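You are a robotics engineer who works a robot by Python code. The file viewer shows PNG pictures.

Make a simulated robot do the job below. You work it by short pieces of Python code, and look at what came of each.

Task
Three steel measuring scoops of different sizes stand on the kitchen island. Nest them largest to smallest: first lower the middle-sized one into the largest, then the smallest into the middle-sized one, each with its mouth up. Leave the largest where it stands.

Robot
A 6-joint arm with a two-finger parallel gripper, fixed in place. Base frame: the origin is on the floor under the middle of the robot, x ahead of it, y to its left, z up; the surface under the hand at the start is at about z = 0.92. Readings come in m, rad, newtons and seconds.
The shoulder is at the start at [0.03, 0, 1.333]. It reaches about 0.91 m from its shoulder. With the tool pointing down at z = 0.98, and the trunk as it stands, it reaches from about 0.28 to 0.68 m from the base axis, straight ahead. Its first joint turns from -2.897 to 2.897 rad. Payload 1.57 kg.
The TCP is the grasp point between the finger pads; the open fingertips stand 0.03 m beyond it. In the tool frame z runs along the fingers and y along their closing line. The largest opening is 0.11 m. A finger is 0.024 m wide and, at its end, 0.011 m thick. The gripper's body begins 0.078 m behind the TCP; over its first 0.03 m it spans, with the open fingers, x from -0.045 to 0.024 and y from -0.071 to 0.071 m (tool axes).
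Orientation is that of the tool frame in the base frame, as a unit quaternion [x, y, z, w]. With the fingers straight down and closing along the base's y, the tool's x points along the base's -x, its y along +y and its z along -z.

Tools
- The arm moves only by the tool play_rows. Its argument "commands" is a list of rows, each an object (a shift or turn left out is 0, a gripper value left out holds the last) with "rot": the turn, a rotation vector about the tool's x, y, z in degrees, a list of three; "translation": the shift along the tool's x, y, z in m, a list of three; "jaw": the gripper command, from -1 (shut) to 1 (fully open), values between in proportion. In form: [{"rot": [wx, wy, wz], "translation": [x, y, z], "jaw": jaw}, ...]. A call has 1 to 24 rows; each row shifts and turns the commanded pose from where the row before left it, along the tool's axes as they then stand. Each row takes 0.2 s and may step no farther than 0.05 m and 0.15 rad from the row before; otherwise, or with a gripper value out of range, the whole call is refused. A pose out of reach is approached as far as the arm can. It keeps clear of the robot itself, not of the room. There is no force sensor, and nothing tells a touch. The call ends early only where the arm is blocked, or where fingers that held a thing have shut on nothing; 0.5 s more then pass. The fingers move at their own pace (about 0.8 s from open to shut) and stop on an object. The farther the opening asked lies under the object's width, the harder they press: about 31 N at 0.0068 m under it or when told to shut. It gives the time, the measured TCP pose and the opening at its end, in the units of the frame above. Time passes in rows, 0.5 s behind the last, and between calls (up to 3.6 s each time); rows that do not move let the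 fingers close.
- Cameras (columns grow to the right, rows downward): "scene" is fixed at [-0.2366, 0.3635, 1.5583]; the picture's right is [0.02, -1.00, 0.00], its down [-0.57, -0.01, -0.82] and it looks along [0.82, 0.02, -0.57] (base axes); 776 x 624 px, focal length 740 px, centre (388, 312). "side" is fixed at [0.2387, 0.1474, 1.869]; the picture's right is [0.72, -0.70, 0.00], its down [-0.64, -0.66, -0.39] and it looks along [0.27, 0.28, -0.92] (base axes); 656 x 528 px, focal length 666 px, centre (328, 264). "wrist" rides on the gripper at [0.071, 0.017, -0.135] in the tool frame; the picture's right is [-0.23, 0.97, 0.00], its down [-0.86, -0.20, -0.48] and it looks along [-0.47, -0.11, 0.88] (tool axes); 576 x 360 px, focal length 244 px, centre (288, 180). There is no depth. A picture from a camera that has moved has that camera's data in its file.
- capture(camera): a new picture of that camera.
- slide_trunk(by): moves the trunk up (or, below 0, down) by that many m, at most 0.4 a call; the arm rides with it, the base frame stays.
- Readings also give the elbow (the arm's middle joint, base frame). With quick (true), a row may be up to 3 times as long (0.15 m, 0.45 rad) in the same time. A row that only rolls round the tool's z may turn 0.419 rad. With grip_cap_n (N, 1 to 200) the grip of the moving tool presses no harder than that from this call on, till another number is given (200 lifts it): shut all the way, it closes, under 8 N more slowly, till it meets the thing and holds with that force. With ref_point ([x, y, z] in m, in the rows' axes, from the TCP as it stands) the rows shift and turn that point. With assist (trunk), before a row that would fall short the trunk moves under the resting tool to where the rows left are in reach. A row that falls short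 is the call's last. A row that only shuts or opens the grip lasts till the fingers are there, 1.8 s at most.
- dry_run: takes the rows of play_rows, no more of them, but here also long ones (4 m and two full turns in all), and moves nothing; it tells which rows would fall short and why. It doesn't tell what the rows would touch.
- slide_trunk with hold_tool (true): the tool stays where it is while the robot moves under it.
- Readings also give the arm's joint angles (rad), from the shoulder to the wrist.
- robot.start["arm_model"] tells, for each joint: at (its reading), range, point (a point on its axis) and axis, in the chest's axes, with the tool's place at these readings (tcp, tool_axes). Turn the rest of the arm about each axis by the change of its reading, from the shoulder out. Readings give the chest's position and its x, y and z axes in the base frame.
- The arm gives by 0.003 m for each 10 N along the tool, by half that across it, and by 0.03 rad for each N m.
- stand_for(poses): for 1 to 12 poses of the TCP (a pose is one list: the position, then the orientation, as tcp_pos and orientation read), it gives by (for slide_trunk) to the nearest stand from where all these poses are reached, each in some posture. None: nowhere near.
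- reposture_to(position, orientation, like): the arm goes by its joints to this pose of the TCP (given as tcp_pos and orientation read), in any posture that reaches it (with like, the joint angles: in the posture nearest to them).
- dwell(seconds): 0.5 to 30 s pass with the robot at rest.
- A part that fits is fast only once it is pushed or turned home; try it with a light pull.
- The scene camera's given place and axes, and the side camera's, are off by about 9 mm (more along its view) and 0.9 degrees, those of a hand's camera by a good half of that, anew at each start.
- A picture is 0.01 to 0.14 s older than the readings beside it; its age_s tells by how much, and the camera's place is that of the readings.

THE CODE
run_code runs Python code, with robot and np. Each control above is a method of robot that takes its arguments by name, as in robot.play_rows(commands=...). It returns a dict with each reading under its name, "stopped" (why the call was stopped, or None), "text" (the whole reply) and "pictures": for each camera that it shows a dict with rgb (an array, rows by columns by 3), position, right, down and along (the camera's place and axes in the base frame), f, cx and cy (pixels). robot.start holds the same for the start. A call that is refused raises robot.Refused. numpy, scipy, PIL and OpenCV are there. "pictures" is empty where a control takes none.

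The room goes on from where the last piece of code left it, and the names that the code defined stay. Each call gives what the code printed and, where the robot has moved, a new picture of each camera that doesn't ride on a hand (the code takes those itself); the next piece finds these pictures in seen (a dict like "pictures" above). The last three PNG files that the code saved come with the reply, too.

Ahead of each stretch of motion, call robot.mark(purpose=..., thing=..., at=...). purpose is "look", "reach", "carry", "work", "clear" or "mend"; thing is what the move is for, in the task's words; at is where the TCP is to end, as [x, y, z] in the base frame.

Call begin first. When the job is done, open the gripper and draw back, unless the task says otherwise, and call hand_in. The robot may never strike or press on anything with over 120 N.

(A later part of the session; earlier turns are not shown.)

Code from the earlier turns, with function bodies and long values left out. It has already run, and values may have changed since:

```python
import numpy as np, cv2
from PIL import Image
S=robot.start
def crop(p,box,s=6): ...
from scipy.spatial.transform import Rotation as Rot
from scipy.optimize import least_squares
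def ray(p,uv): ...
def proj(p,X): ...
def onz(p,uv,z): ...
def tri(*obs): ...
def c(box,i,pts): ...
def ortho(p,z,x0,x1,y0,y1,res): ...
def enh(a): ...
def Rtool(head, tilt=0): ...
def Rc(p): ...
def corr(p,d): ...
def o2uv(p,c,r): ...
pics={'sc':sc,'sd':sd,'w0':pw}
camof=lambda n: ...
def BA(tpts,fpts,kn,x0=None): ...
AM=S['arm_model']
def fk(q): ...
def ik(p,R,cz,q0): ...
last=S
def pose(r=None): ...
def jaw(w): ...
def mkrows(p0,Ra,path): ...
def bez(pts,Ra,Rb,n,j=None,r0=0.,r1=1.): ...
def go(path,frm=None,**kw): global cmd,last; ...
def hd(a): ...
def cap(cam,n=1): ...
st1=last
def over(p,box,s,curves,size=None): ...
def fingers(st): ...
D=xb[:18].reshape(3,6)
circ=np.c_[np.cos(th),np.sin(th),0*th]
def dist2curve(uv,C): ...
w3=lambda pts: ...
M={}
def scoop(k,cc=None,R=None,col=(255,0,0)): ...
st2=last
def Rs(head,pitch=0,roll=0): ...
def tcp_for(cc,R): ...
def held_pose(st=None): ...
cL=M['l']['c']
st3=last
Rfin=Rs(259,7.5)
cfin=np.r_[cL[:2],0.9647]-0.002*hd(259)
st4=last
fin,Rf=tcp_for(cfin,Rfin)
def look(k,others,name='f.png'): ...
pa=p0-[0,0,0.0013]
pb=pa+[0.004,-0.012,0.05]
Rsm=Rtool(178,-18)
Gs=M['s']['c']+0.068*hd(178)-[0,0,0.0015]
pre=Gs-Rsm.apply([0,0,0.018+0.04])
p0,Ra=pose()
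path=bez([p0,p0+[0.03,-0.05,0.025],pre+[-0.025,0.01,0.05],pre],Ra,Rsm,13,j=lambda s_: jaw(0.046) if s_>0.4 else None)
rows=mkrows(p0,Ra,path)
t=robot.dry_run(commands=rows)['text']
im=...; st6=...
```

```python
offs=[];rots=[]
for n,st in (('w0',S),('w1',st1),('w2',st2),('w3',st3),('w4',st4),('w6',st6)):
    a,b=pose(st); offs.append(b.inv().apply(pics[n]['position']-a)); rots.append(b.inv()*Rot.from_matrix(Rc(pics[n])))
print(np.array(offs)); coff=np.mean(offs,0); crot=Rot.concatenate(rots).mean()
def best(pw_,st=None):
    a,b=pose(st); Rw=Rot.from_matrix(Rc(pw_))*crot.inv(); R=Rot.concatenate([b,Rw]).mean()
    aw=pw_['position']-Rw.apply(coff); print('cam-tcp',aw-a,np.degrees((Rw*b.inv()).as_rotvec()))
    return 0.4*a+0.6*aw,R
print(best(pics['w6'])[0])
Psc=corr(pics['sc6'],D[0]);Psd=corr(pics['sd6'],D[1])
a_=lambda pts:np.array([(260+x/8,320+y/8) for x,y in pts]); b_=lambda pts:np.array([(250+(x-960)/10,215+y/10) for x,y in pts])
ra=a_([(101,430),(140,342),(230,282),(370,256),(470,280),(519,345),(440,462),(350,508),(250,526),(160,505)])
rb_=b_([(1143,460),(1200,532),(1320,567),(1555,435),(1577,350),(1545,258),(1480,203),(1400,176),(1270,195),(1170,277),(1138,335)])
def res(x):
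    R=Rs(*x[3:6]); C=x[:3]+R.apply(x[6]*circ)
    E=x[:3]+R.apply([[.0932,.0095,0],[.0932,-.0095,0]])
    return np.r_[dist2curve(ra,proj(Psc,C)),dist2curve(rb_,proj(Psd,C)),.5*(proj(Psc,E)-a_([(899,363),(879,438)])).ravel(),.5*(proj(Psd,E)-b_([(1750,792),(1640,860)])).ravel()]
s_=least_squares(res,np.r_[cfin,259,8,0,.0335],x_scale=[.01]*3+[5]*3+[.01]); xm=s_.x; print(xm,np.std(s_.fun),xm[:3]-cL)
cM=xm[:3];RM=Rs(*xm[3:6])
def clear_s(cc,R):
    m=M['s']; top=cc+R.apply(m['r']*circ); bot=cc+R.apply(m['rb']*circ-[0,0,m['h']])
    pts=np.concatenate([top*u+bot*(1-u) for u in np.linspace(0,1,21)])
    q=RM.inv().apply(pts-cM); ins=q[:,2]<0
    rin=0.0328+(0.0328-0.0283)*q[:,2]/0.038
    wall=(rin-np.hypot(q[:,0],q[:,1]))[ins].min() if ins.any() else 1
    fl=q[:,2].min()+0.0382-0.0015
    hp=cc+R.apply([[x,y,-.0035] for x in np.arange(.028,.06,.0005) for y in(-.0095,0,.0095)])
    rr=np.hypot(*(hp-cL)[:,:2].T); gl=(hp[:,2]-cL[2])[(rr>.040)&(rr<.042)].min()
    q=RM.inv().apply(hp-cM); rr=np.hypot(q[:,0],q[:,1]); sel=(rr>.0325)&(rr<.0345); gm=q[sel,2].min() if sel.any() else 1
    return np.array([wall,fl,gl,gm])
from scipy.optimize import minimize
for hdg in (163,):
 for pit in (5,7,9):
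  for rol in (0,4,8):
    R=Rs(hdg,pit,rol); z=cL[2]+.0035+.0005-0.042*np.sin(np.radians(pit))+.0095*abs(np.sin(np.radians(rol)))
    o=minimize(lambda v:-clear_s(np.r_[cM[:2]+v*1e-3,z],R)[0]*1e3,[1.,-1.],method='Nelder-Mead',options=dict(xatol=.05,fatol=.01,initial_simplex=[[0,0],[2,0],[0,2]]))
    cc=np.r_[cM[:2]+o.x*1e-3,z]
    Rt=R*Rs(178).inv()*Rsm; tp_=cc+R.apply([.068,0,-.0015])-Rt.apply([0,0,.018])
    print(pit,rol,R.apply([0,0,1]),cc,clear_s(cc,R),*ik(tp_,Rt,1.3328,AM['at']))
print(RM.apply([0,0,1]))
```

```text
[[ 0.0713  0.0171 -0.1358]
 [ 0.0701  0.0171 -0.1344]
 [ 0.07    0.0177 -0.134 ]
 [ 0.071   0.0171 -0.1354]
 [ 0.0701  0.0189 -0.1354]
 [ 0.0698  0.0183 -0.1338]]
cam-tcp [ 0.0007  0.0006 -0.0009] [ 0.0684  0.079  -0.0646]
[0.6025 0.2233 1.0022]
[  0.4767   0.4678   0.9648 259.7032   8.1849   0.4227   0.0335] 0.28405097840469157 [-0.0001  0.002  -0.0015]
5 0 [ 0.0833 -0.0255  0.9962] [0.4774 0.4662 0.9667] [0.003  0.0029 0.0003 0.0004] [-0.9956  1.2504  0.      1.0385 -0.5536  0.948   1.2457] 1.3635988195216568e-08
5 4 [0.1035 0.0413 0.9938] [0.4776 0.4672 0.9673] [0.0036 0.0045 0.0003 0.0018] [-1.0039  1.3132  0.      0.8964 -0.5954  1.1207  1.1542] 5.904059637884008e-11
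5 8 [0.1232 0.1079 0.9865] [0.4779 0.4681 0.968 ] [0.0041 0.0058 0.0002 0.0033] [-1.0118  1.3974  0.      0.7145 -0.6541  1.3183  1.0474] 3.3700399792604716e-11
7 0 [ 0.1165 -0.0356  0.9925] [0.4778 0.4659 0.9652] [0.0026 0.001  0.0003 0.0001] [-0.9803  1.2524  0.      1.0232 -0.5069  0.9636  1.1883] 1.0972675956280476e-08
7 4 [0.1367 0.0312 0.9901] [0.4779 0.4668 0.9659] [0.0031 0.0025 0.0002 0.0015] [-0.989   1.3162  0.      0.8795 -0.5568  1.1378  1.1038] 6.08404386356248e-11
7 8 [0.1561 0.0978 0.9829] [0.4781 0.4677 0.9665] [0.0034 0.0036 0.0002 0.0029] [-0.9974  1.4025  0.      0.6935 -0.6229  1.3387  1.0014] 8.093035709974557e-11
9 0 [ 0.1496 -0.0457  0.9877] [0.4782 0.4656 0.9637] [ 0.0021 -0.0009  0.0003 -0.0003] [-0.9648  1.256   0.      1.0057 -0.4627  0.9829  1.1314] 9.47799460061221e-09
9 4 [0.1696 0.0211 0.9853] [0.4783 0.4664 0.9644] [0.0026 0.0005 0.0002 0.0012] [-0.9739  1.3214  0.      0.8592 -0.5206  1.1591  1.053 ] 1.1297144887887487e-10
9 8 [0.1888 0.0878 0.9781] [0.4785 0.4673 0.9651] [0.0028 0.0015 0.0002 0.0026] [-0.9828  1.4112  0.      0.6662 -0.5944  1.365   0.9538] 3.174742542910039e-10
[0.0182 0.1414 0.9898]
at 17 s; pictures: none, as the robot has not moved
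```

```python
p0,Ra=best(pics['w6']); p0=p0+[0,0.0005,0]
tg=Gs-Rsm.apply([0,0,0.018])
path=bez([p0,tg],Ra,Rsm,5,j=lambda s_: jaw(0.034) if s_>0.5 else None)+[(tg,Rsm,None),(tg,Rsm,-1)]
go(path,frm=(p0,Ra)); st7=last
pics['w7']=cap('wrist')
p7,R7=best(pics['w7'])
held=dict(c=R7.inv().apply(M['s']['c']-p7),R=R7.inv()*Rs(M['s']['head'])); print(held['c'],held['R'].as_matrix())
im=Image.new('RGB',(1920,960))
im.paste(over(corr(cap('scene'),D[0]),(425,240,545,360),8,scoop('s')[::2]),(0,0)); im.paste(over(corr(pics['w7'],D[2]),(210,100,370,260),6,scoop('s')[::2]),(960,0)); im.save('f.png')
```

```text
cam-tcp [ 0.0007  0.0006 -0.0009] [ 0.0684  0.079  -0.0646]
clock: 18.6
tcp_pos: [0.6134, 0.2224, 0.9658]
orientation: [0.017, 0.988, -0.003, 0.157]
grip_width: 0.0194
joint angles: [-0.417, 1.199, 0.0, 1.279, -0.469, 0.464, 0.641]
elbow: [0.3334, 0.1346, 1.4249]
joints allow a turn about the tool's z of: [2.269, -3.665]
trunk travel left (down, up): [-0.326, 0.264]
chest position: [0.0003, -0.0004, 1.3328]
chest axes: [[1.0, 0.0, 0.0], [0.0, 1.0, 0.0], [0.0, 0.0, 1.0]]
err [ 0.0005 -0.0007  0.0003] [-0.0358 -0.0578  0.0231]
cam-tcp [-0.001   0.0006 -0.002 ] [ 0.122   0.1429 -0.0536]
[-0.0654  0.0003  0.0367] [[ 0.9511 -0.0013 -0.3088]
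 [-0.0012 -1.      0.0004]
 [-0.3088 -0.     -0.9511]]
at 19 s; pictures: scene, side, f.png
```

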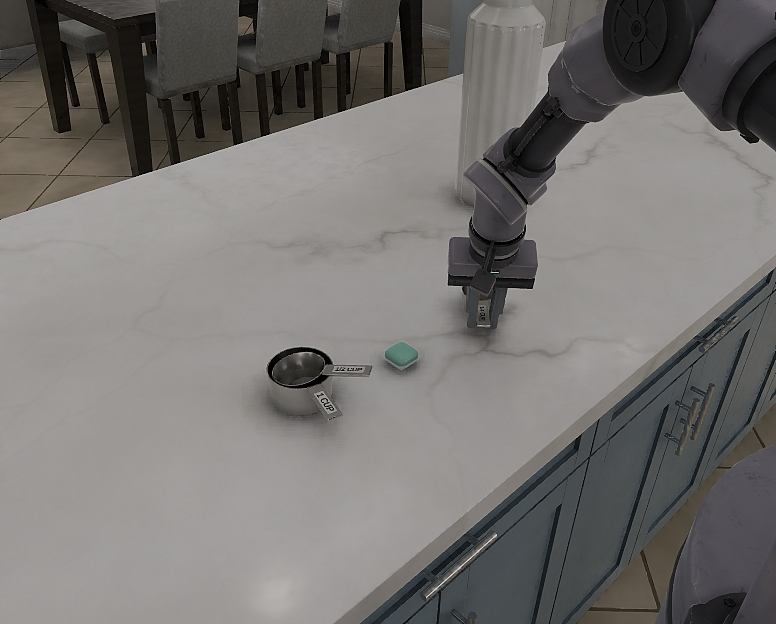

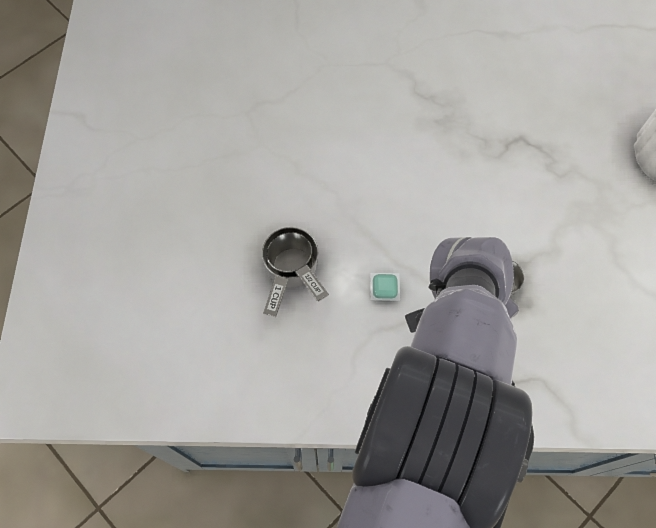

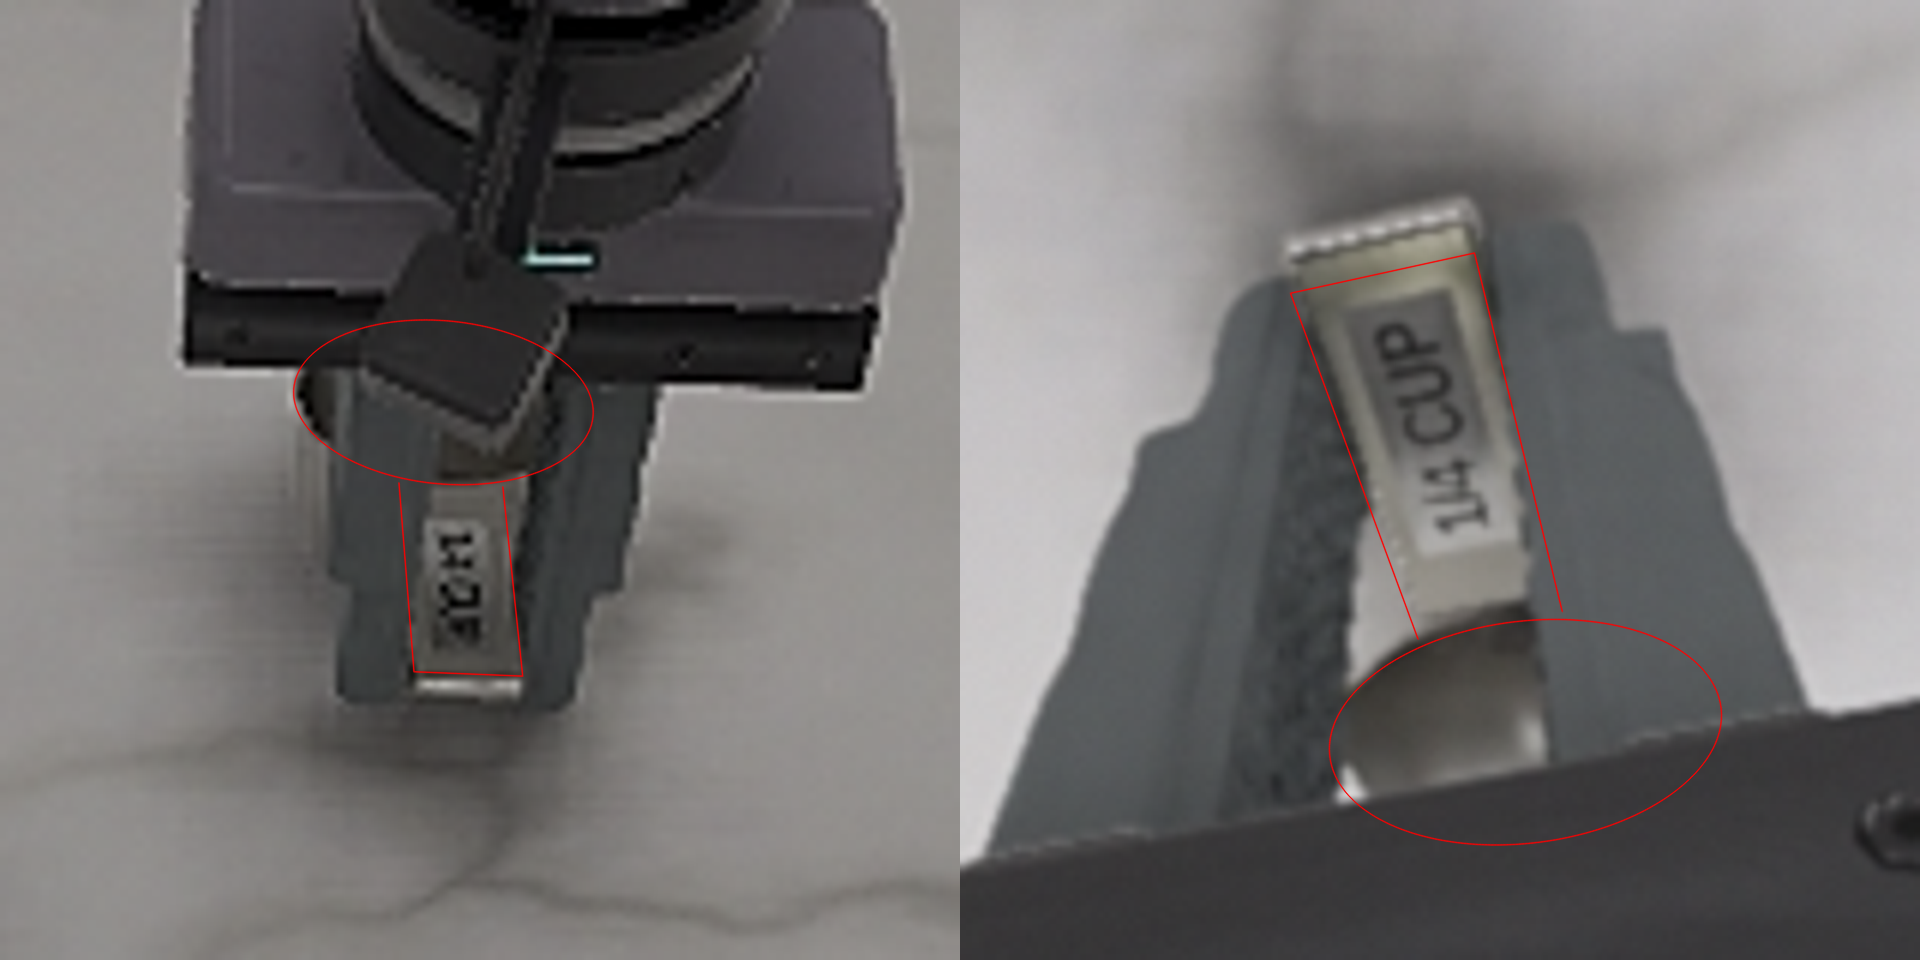

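```python
held['c']=np.array([-0.0650,0.0003,0.0380])
Rfin=Rs(162,7.5,5); cfin=np.array([0.4781,0.4669,0.9657])
fin,Rf=tcp_for(cfin,Rfin)
hov=fin+[0.002,0.0035,0.046]
p0,Ra=p7+[0,0,0.001],R7
path=bez([p0,p0+[0,0,0.12],(p0+hov)/2+[0,0,0.085],hov+[0,0,0.075],hov],Ra,Rf,15,r0=0.15,r1=0.92)
for p,R,_ in path: print(p+R.apply(held['c']))
t=robot.dry_run(commands=mkrows(p0,Ra,path+[(fin,Rf,None)]))['text']; print(t)
if 'every row' in t:
    robot.mark(purpose='carry',thing='smallest measuring scoop into the middle-sized one',at=[float(v) for v in fin])
    go(path,frm=(p0,Ra)); st8=last
    pics['w8']=cap('wrist'); p8,R8=best(pics['w8'])
    look('s',scoop('m',cM,RM)[::2]); print(held_pose()[0])
```

```text
[0.6861 0.2209 0.9598]
[0.683  0.225  0.9824]
[0.673  0.2384 1.0095]
[0.6578 0.2563 1.0286]
[0.6403 0.2774 1.0418]
[0.6217 0.2998 1.051 ]
[0.6025 0.3229 1.0571]
[0.583  0.3464 1.0611]
[0.5633 0.3701 1.063 ]
[0.5434 0.394  1.0628]
[0.5235 0.4177 1.06  ]
[0.5038 0.4411 1.053 ]
[0.4863 0.462  1.0372]
[0.4805 0.4698 1.0194]
[0.4801 0.4704 1.0117]
every row is in reach
clock: 22.1
tcp_pos: [0.4129, 0.4961, 1.0358]
orientation: [0.147, 0.984, -0.057, 0.084]
grip_width: 0.0194
joint angles: [-0.991, 1.272, 0.0, 0.819, -0.586, 1.29, 1.037]
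elbow: [0.2124, 0.2815, 1.3962]
joints allow a turn about the tool's z of: [1.92, -4.014]
trunk travel left (down, up): [-0.326, 0.264]
chest position: [0.0003, -0.0003, 1.3328]
chest axes: [[1.0, 0.0, 0.0], [0.0, 1.0, -0.0001], [0.0, 0.0001, 1.0]]
err [-0.0002  0.0027 -0.0014] [-0.0925 -0.04   -0.0338]
cam-tcp [-0.0016 -0.0005 -0.0012] [ 0.1308 -0.0795 -0.0776]
[0.4799 0.473  1.0104]
at 22 s; pictures: scene, side, f.png, w.png
```

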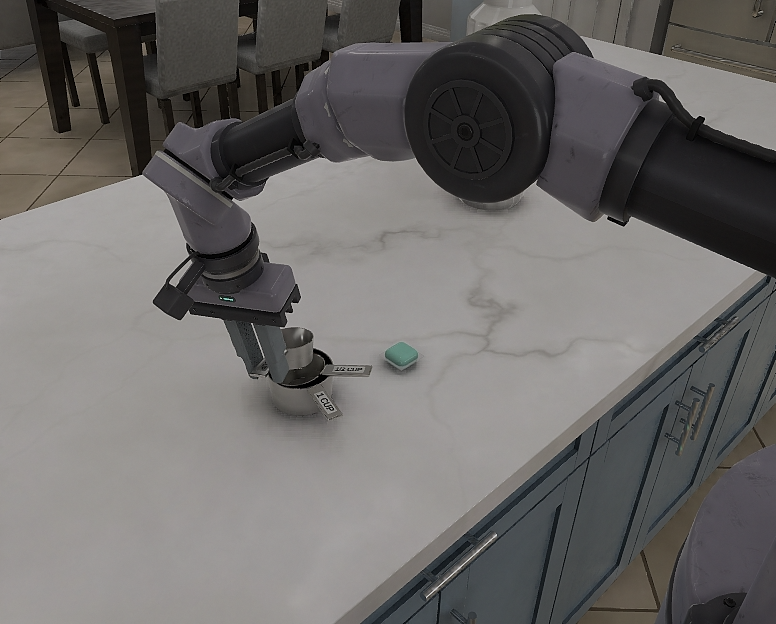

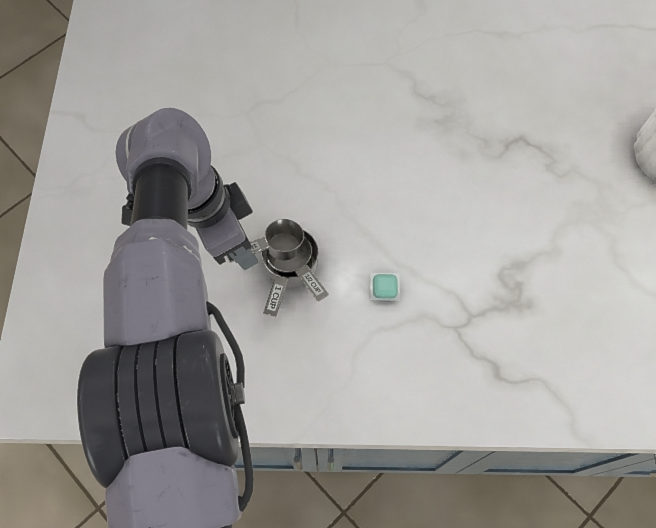

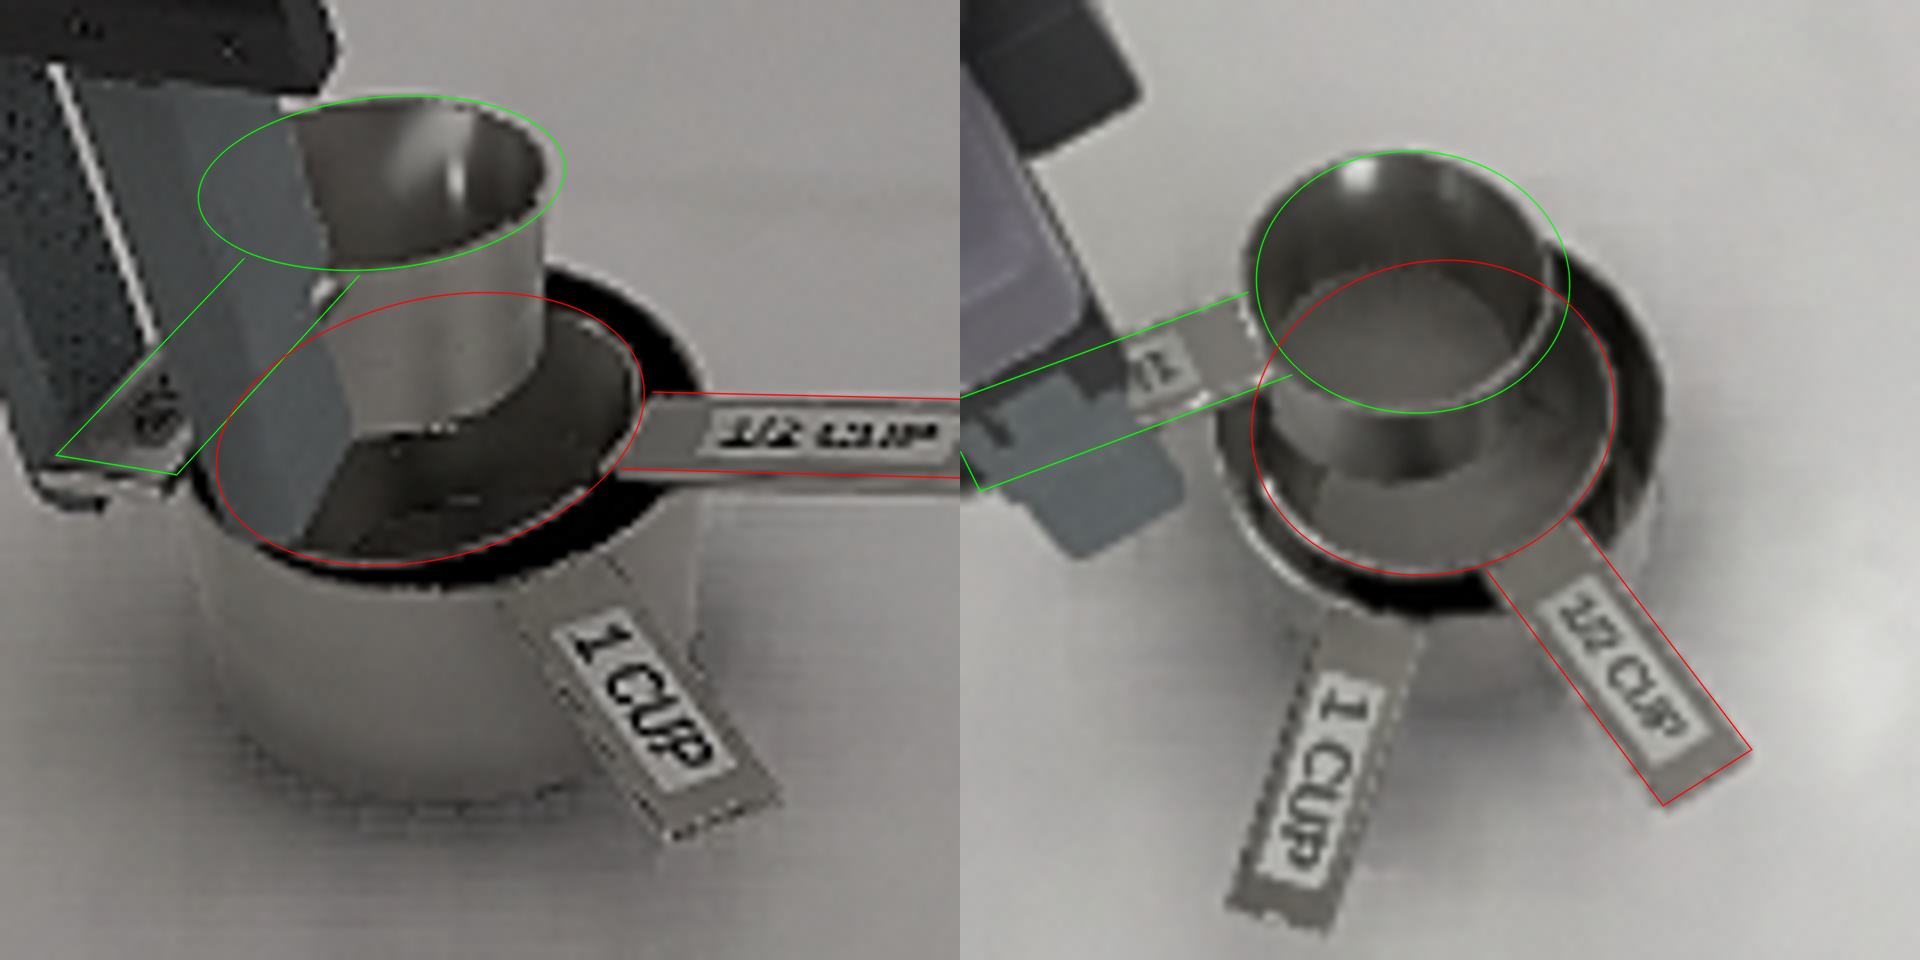

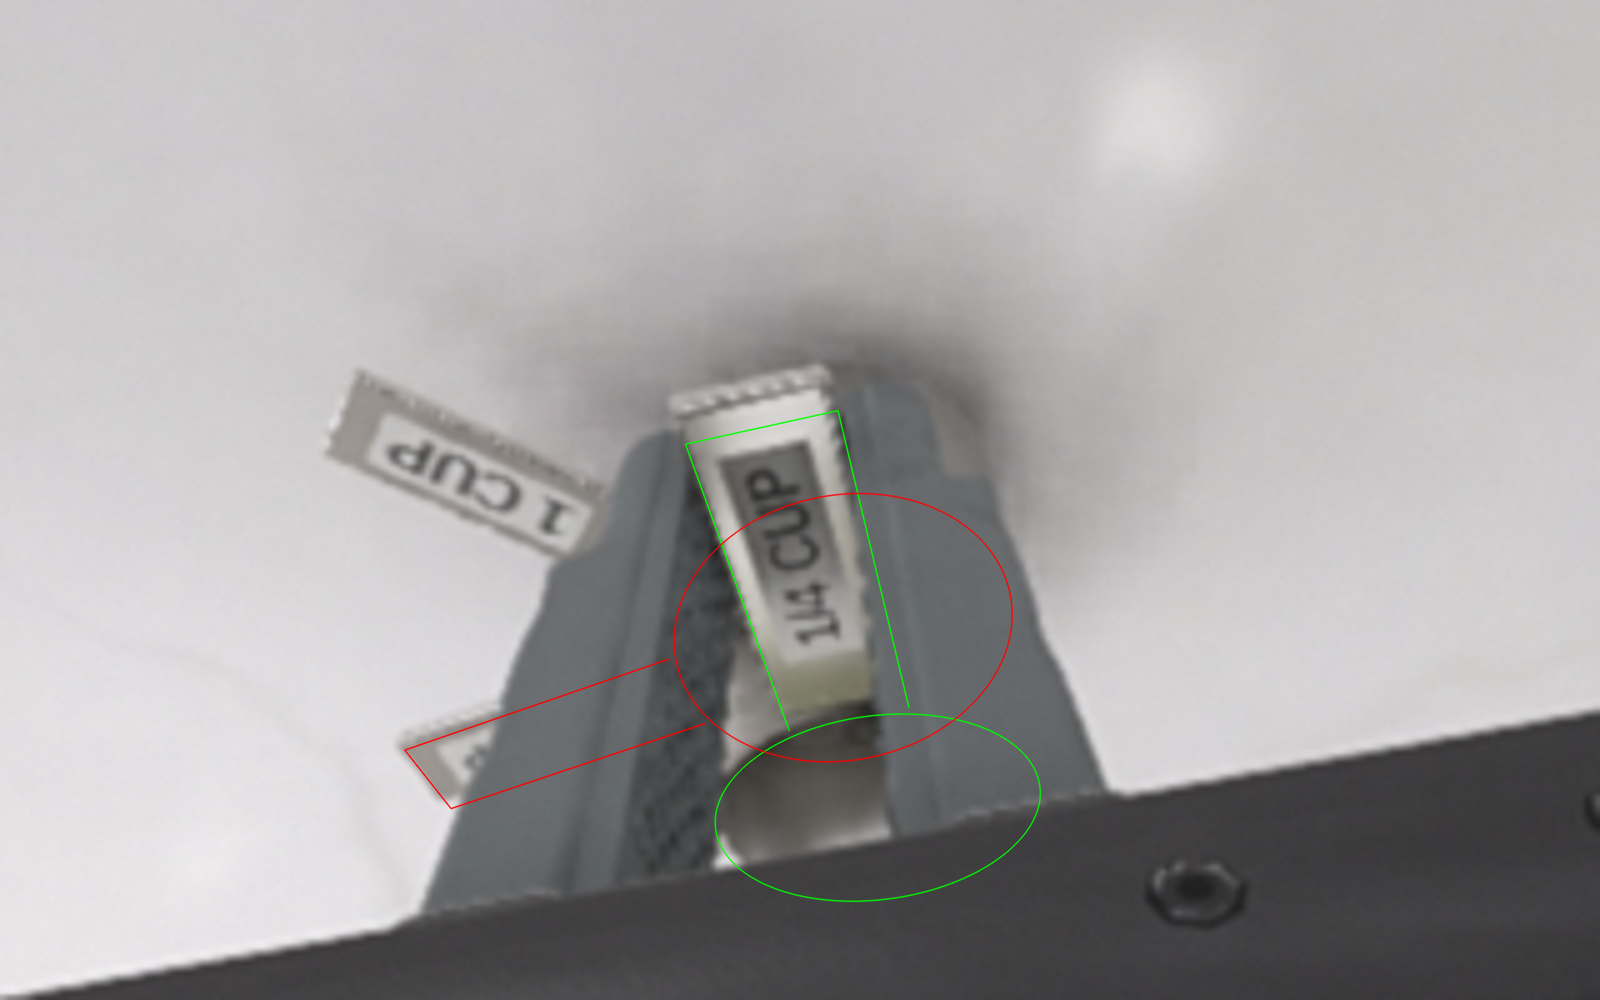

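```python
a_=lambda pts:np.array([(245+x/8,315+y/8) for x,y in pts]); b_=lambda pts:np.array([(230+(x-960)/8,200+y/8) for x,y in pts])
ra=a_([(300,109),(400,95),(490,108),(550,165),(510,222),(420,259),(345,268)])
rb_=b_([(1244,275),(1290,187),(1390,150),(1490,180),(1551,275),(1515,365),(1400,410),(1300,378)])
c0,Rh=held_pose()
Psc=corr(cap('scene',2),D[0]);Psd=corr(cap('side',2),D[1])
def res(x):
    C=x[:3]+Rh.apply(x[3]*circ)
    return np.r_[dist2curve(ra,proj(Psc,C)),dist2curve(rb_,proj(Psd,C))]
s_=least_squares(res,np.r_[c0,.028],x_scale=.01); cs=s_.x[:3]; print(s_.x,np.std(s_.fun),cs-c0,cfin-cs,Rh.as_euler('ZYX',degrees=True))
im=Image.new('RGB',(1920,960)); cur=scoop('s',cs,Rh,col=(0,255,0))
im.paste(over(Psc,(245,315,365,435),8,cur),(0,0)); im.paste(over(Psd,(230,200,350,320),8,cur),(960,0)); im.save('f.png')
us=(0.1,0.3,0.54,0.76,0.91,0.98,1); vs=(0.25,0.55,0.78,0.92,0.98,1,1)
for u,v in zip(us,vs): print(clear_s(cs+(cfin-cs)*[v,v,u],Rh))
```

```text
[0.4775 0.4744 1.0125 0.0274] 0.09154390201233642 [-0.0024  0.0014  0.0021] [ 0.0006 -0.0075 -0.0468] [161.9563  -7.4333   5.0763]
[1.     0.0448 0.0418 0.0441]
[0.0101 0.0352 0.0326 0.0346]
[0.0056 0.0238 0.0216 0.0233]
[0.0046 0.0135 0.0114 0.013 ]
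[0.0036 0.0065 0.0044 0.006 ]
[0.0031 0.0032 0.0011 0.0028]
[0.003  0.0023 0.0002 0.0018]
at 22 s; pictures: f.png
```

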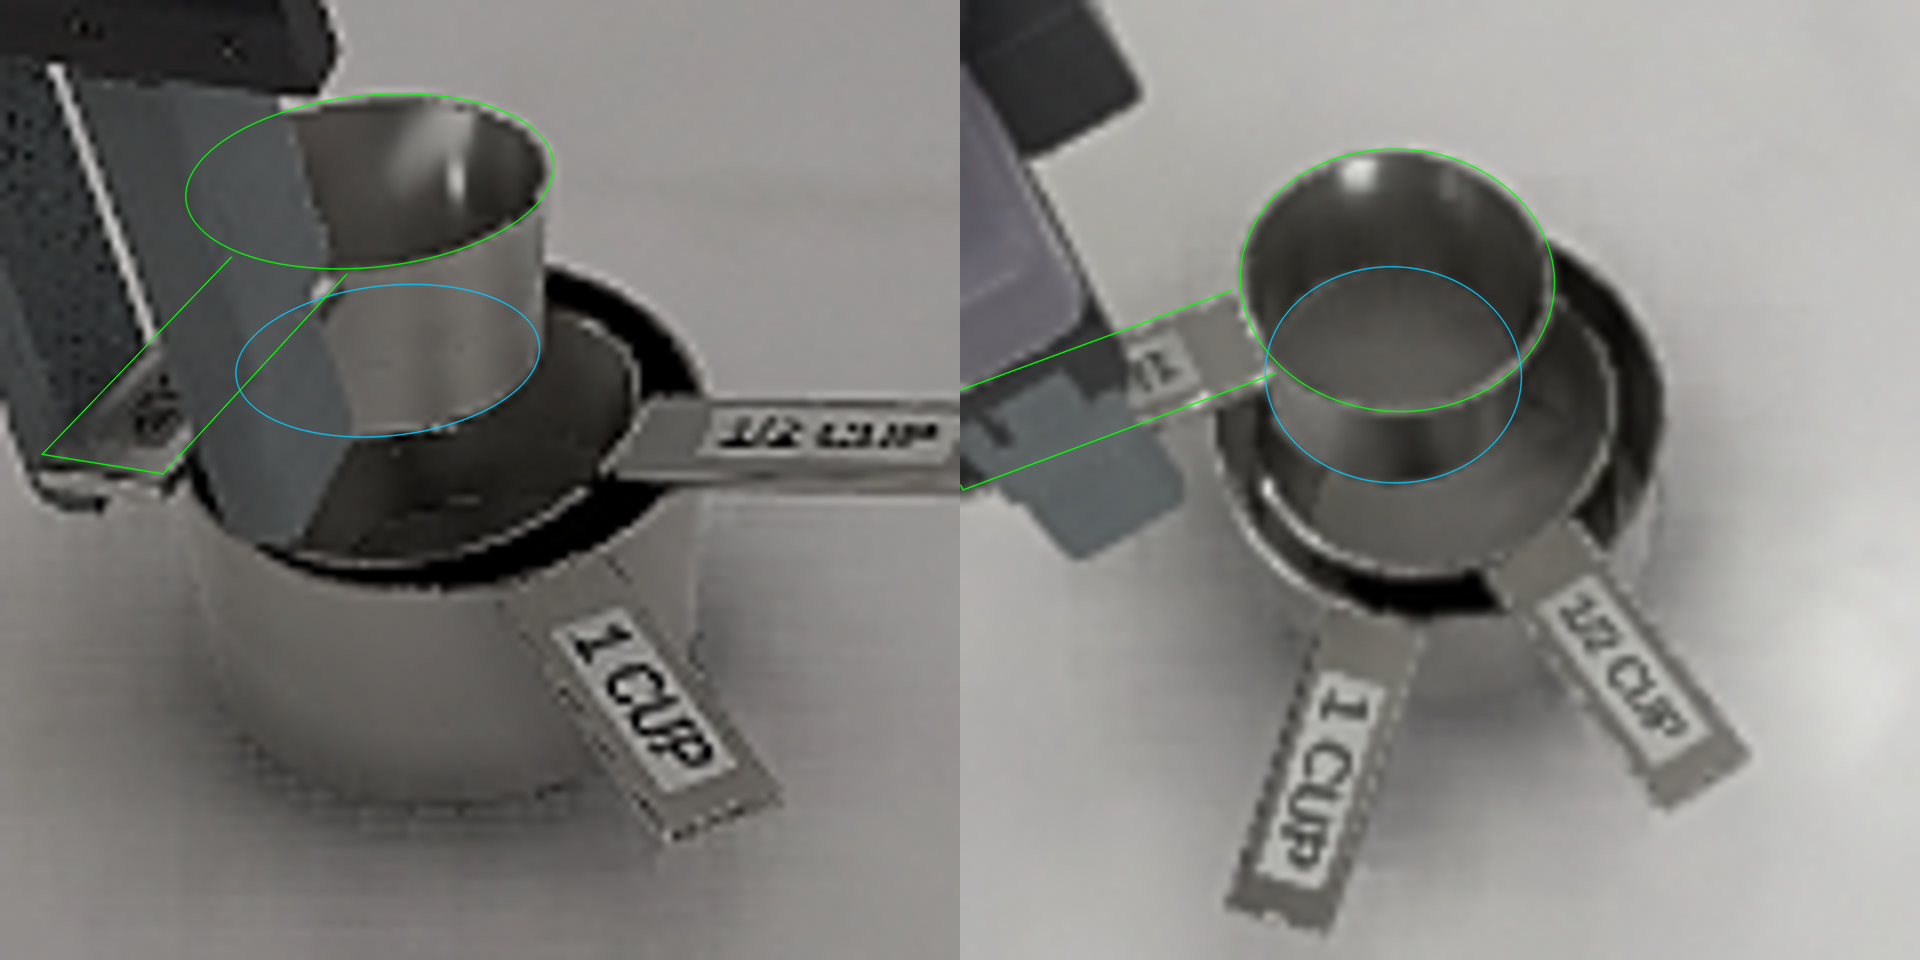

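```python
p0,Ra=pose(); dlt=cfin-cs+[0,0,0.001]
path=[(p0+dlt*[v,v,u],Ra,None) for u,v in zip(us,vs)]
go(path)
cur=scoop('s',cfin,Rh,col=(0,255,0))[::2]+scoop('l')[::2]+scoop('m',cM,RM)[2:]
im=Image.new('RGB',(1920,960))
im.paste(over(corr(cap('scene',2),D[0]),(245,315,365,435),8,cur),(0,0)); im.paste(over(corr(cap('side',2),D[1]),(220,200,340,320),8,cur),(960,0)); im.save('f.png')
crop(cap('wrist'),(130,60,450,260),5).save('w.png')
```

```text
clock: 23.6
tcp_pos: [0.4141, 0.4873, 0.9903]
orientation: [0.147, 0.984, -0.057, 0.084]
grip_width: 0.0194
joint angles: [-0.981, 1.347, 0.0, 0.813, -0.569, 1.204, 1.075]
elbow: [0.2225, 0.2853, 1.3738]
joints allow a turn about the tool's z of: [1.92, -4.014]
trunk travel left (down, up): [-0.326, 0.264]
chest position: [0.0003, -0.0004, 1.3328]
chest axes: [[1.0, 0.0, 0.0], [0.0, 1.0, 0.0], [0.0, 0.0, 1.0]]
err [ 0.0006 -0.0013  0.0003] [0. 0. 0.]
at 24 s; pictures: scene, side, f.png, w.png
```

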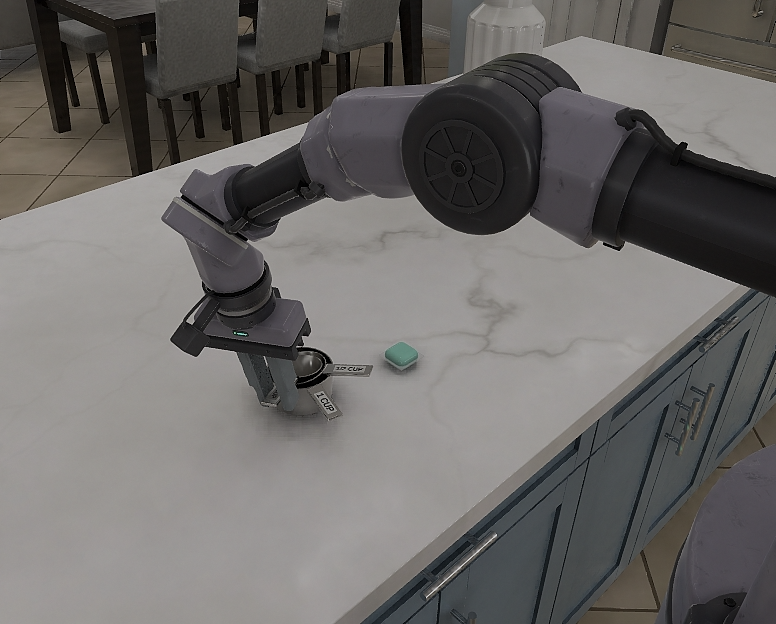

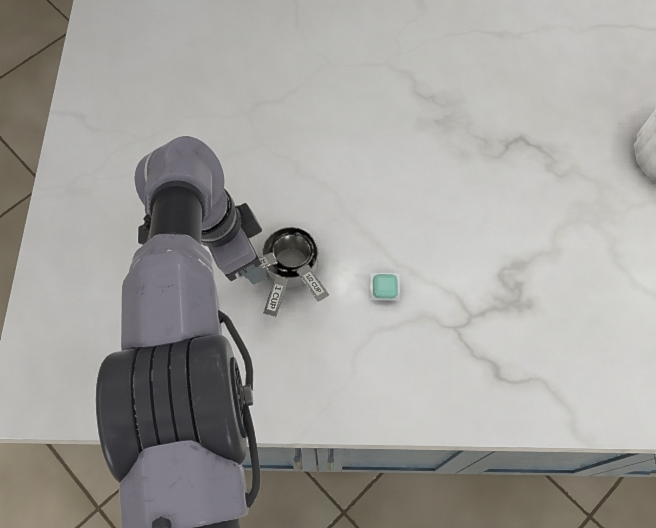

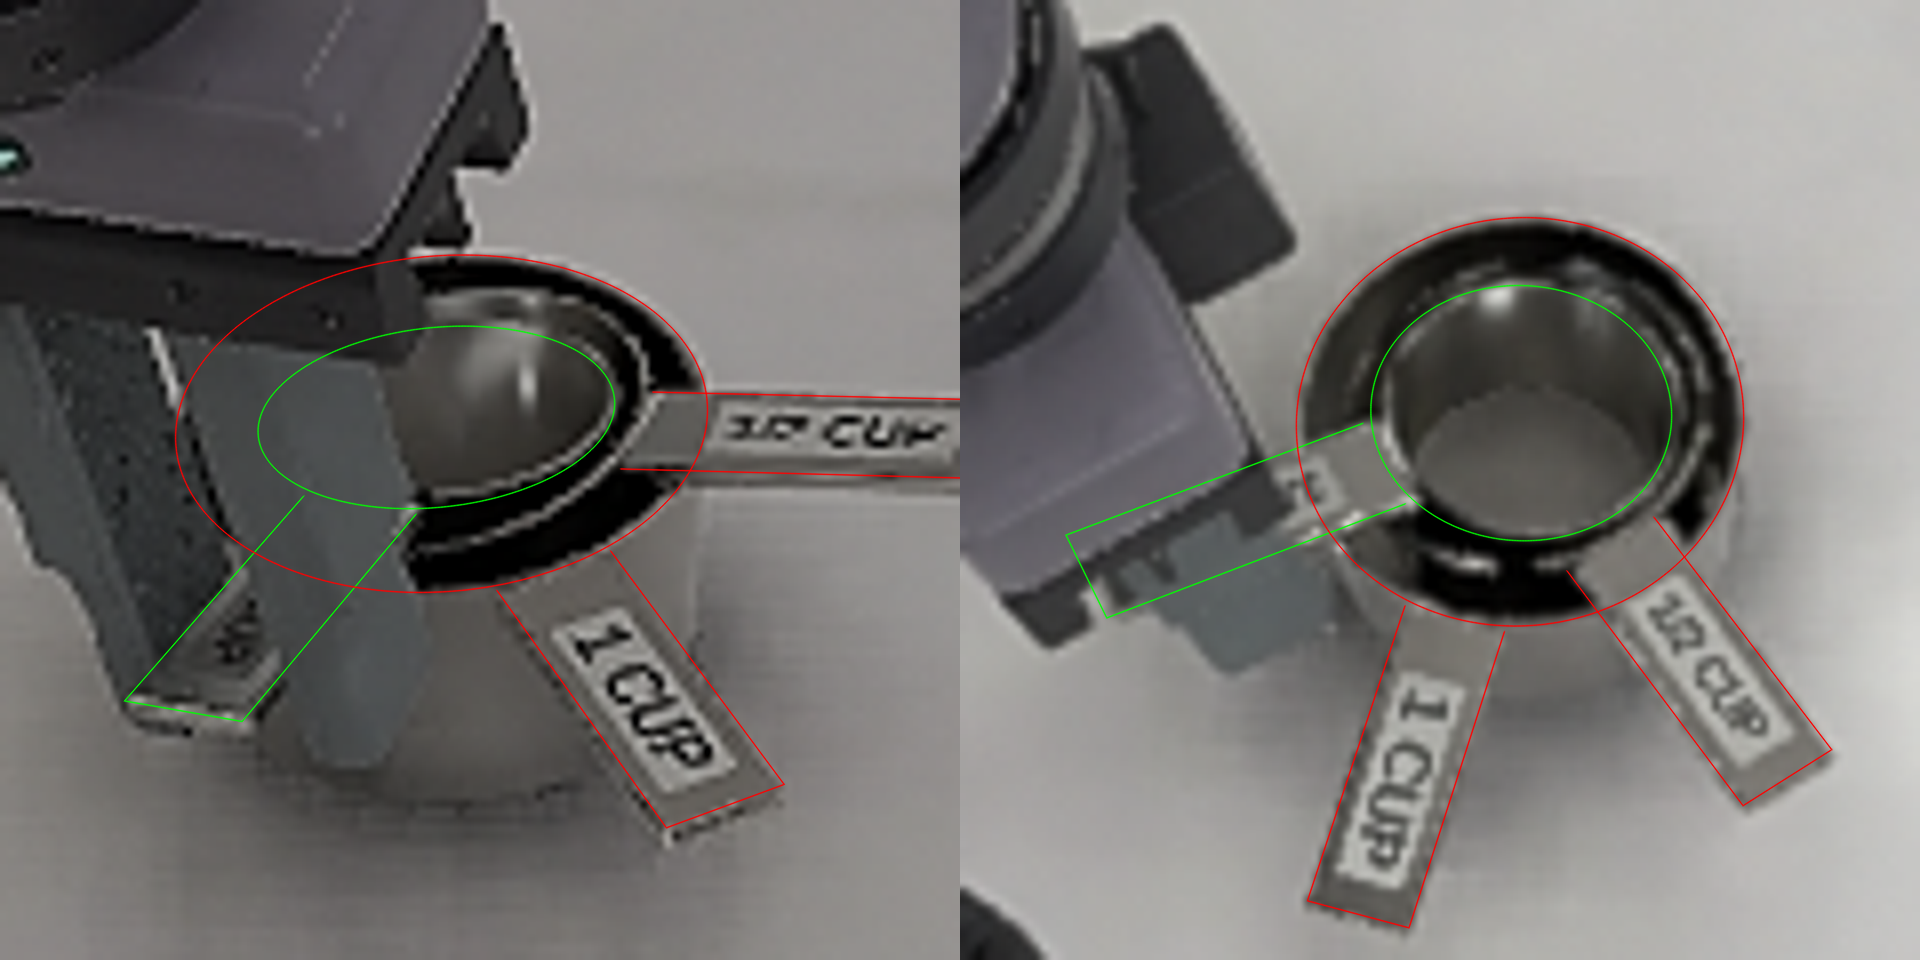

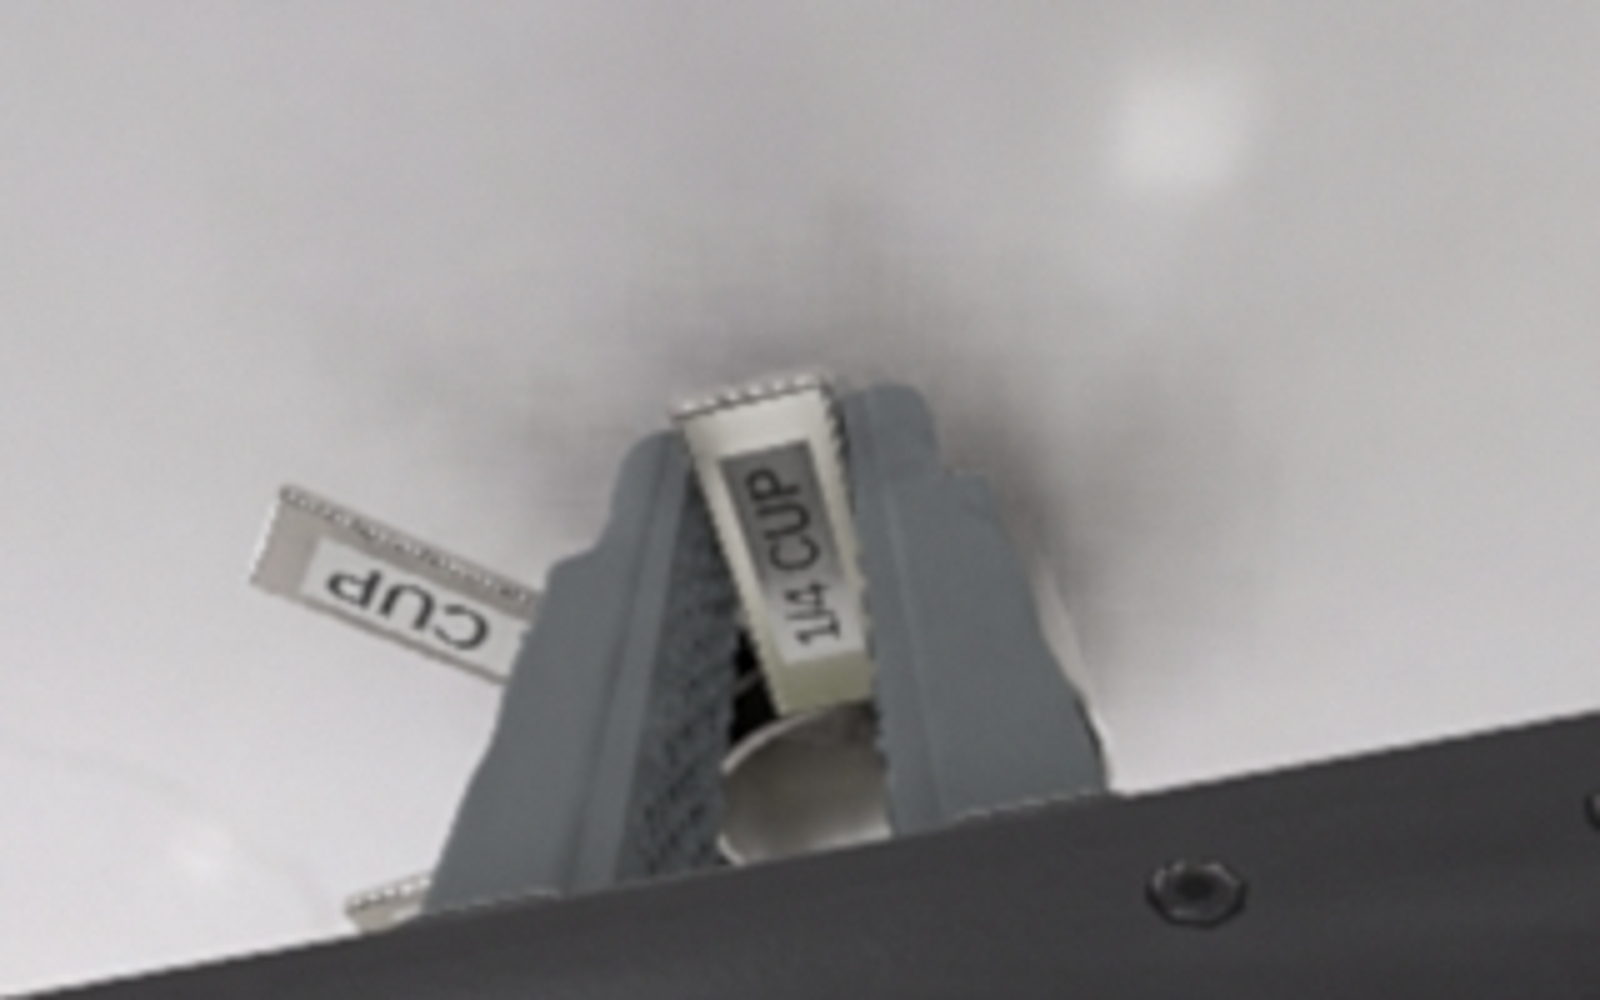

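```python
p0,Ra=pose()
pb=p0+[-0.07,-0.01,0.17]
path=[(p0,Ra,jaw(0.031)),(p0,Ra,None)]+bez([p0,p0-Ra.apply([0,0,0.09]),pb],Ra,Ra,8,j=lambda s_: 1.0 if s_>0.45 else None)
t=robot.dry_run(commands=mkrows(p0,Ra,path))['text']; print(t)
if 'every row' in t:
    robot.mark(purpose='clear',thing='smallest measuring scoop',at=[float(v) for v in pb])
    go(path)
    Psc=corr(cap('scene',2),D[0]);Psd=corr(cap('side',2),D[1])
    im=Image.new('RGB',(1920,960))
    im.paste(over(Psc,(255,320,375,440),8,scoop('l')[::2]),(0,0)); im.paste(over(Psd,(220,200,340,320),8,scoop('l')[::2]),(960,0)); im.save('f.png')
    crop(cap('wrist'),(200,80,400,220),7).save('w.png')
```

```text
every row is in reach
clock: 26.3
tcp_pos: [0.3437, 0.4784, 1.1568]
orientation: [0.147, 0.984, -0.058, 0.086]
grip_width: 0.1099
joint angles: [-1.075, 0.883, 0.0, 1.213, -0.59, 1.302, 1.115]
elbow: [0.1674, 0.2536, 1.5207]
joints allow a turn about the tool's z of: [1.745, -4.014]
trunk travel left (down, up): [-0.326, 0.264]
chest position: [0.0004, -0.0007, 1.3328]
chest axes: [[1.0, 0.0, -0.0001], [0.0, 1.0, 0.0002], [0.0001, -0.0002, 1.0]]
err [-0.0004  0.0011 -0.0035] [-0.1464 -0.2086  0.0034]
at 26 s; pictures: scene, side, f.png, w.png
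```

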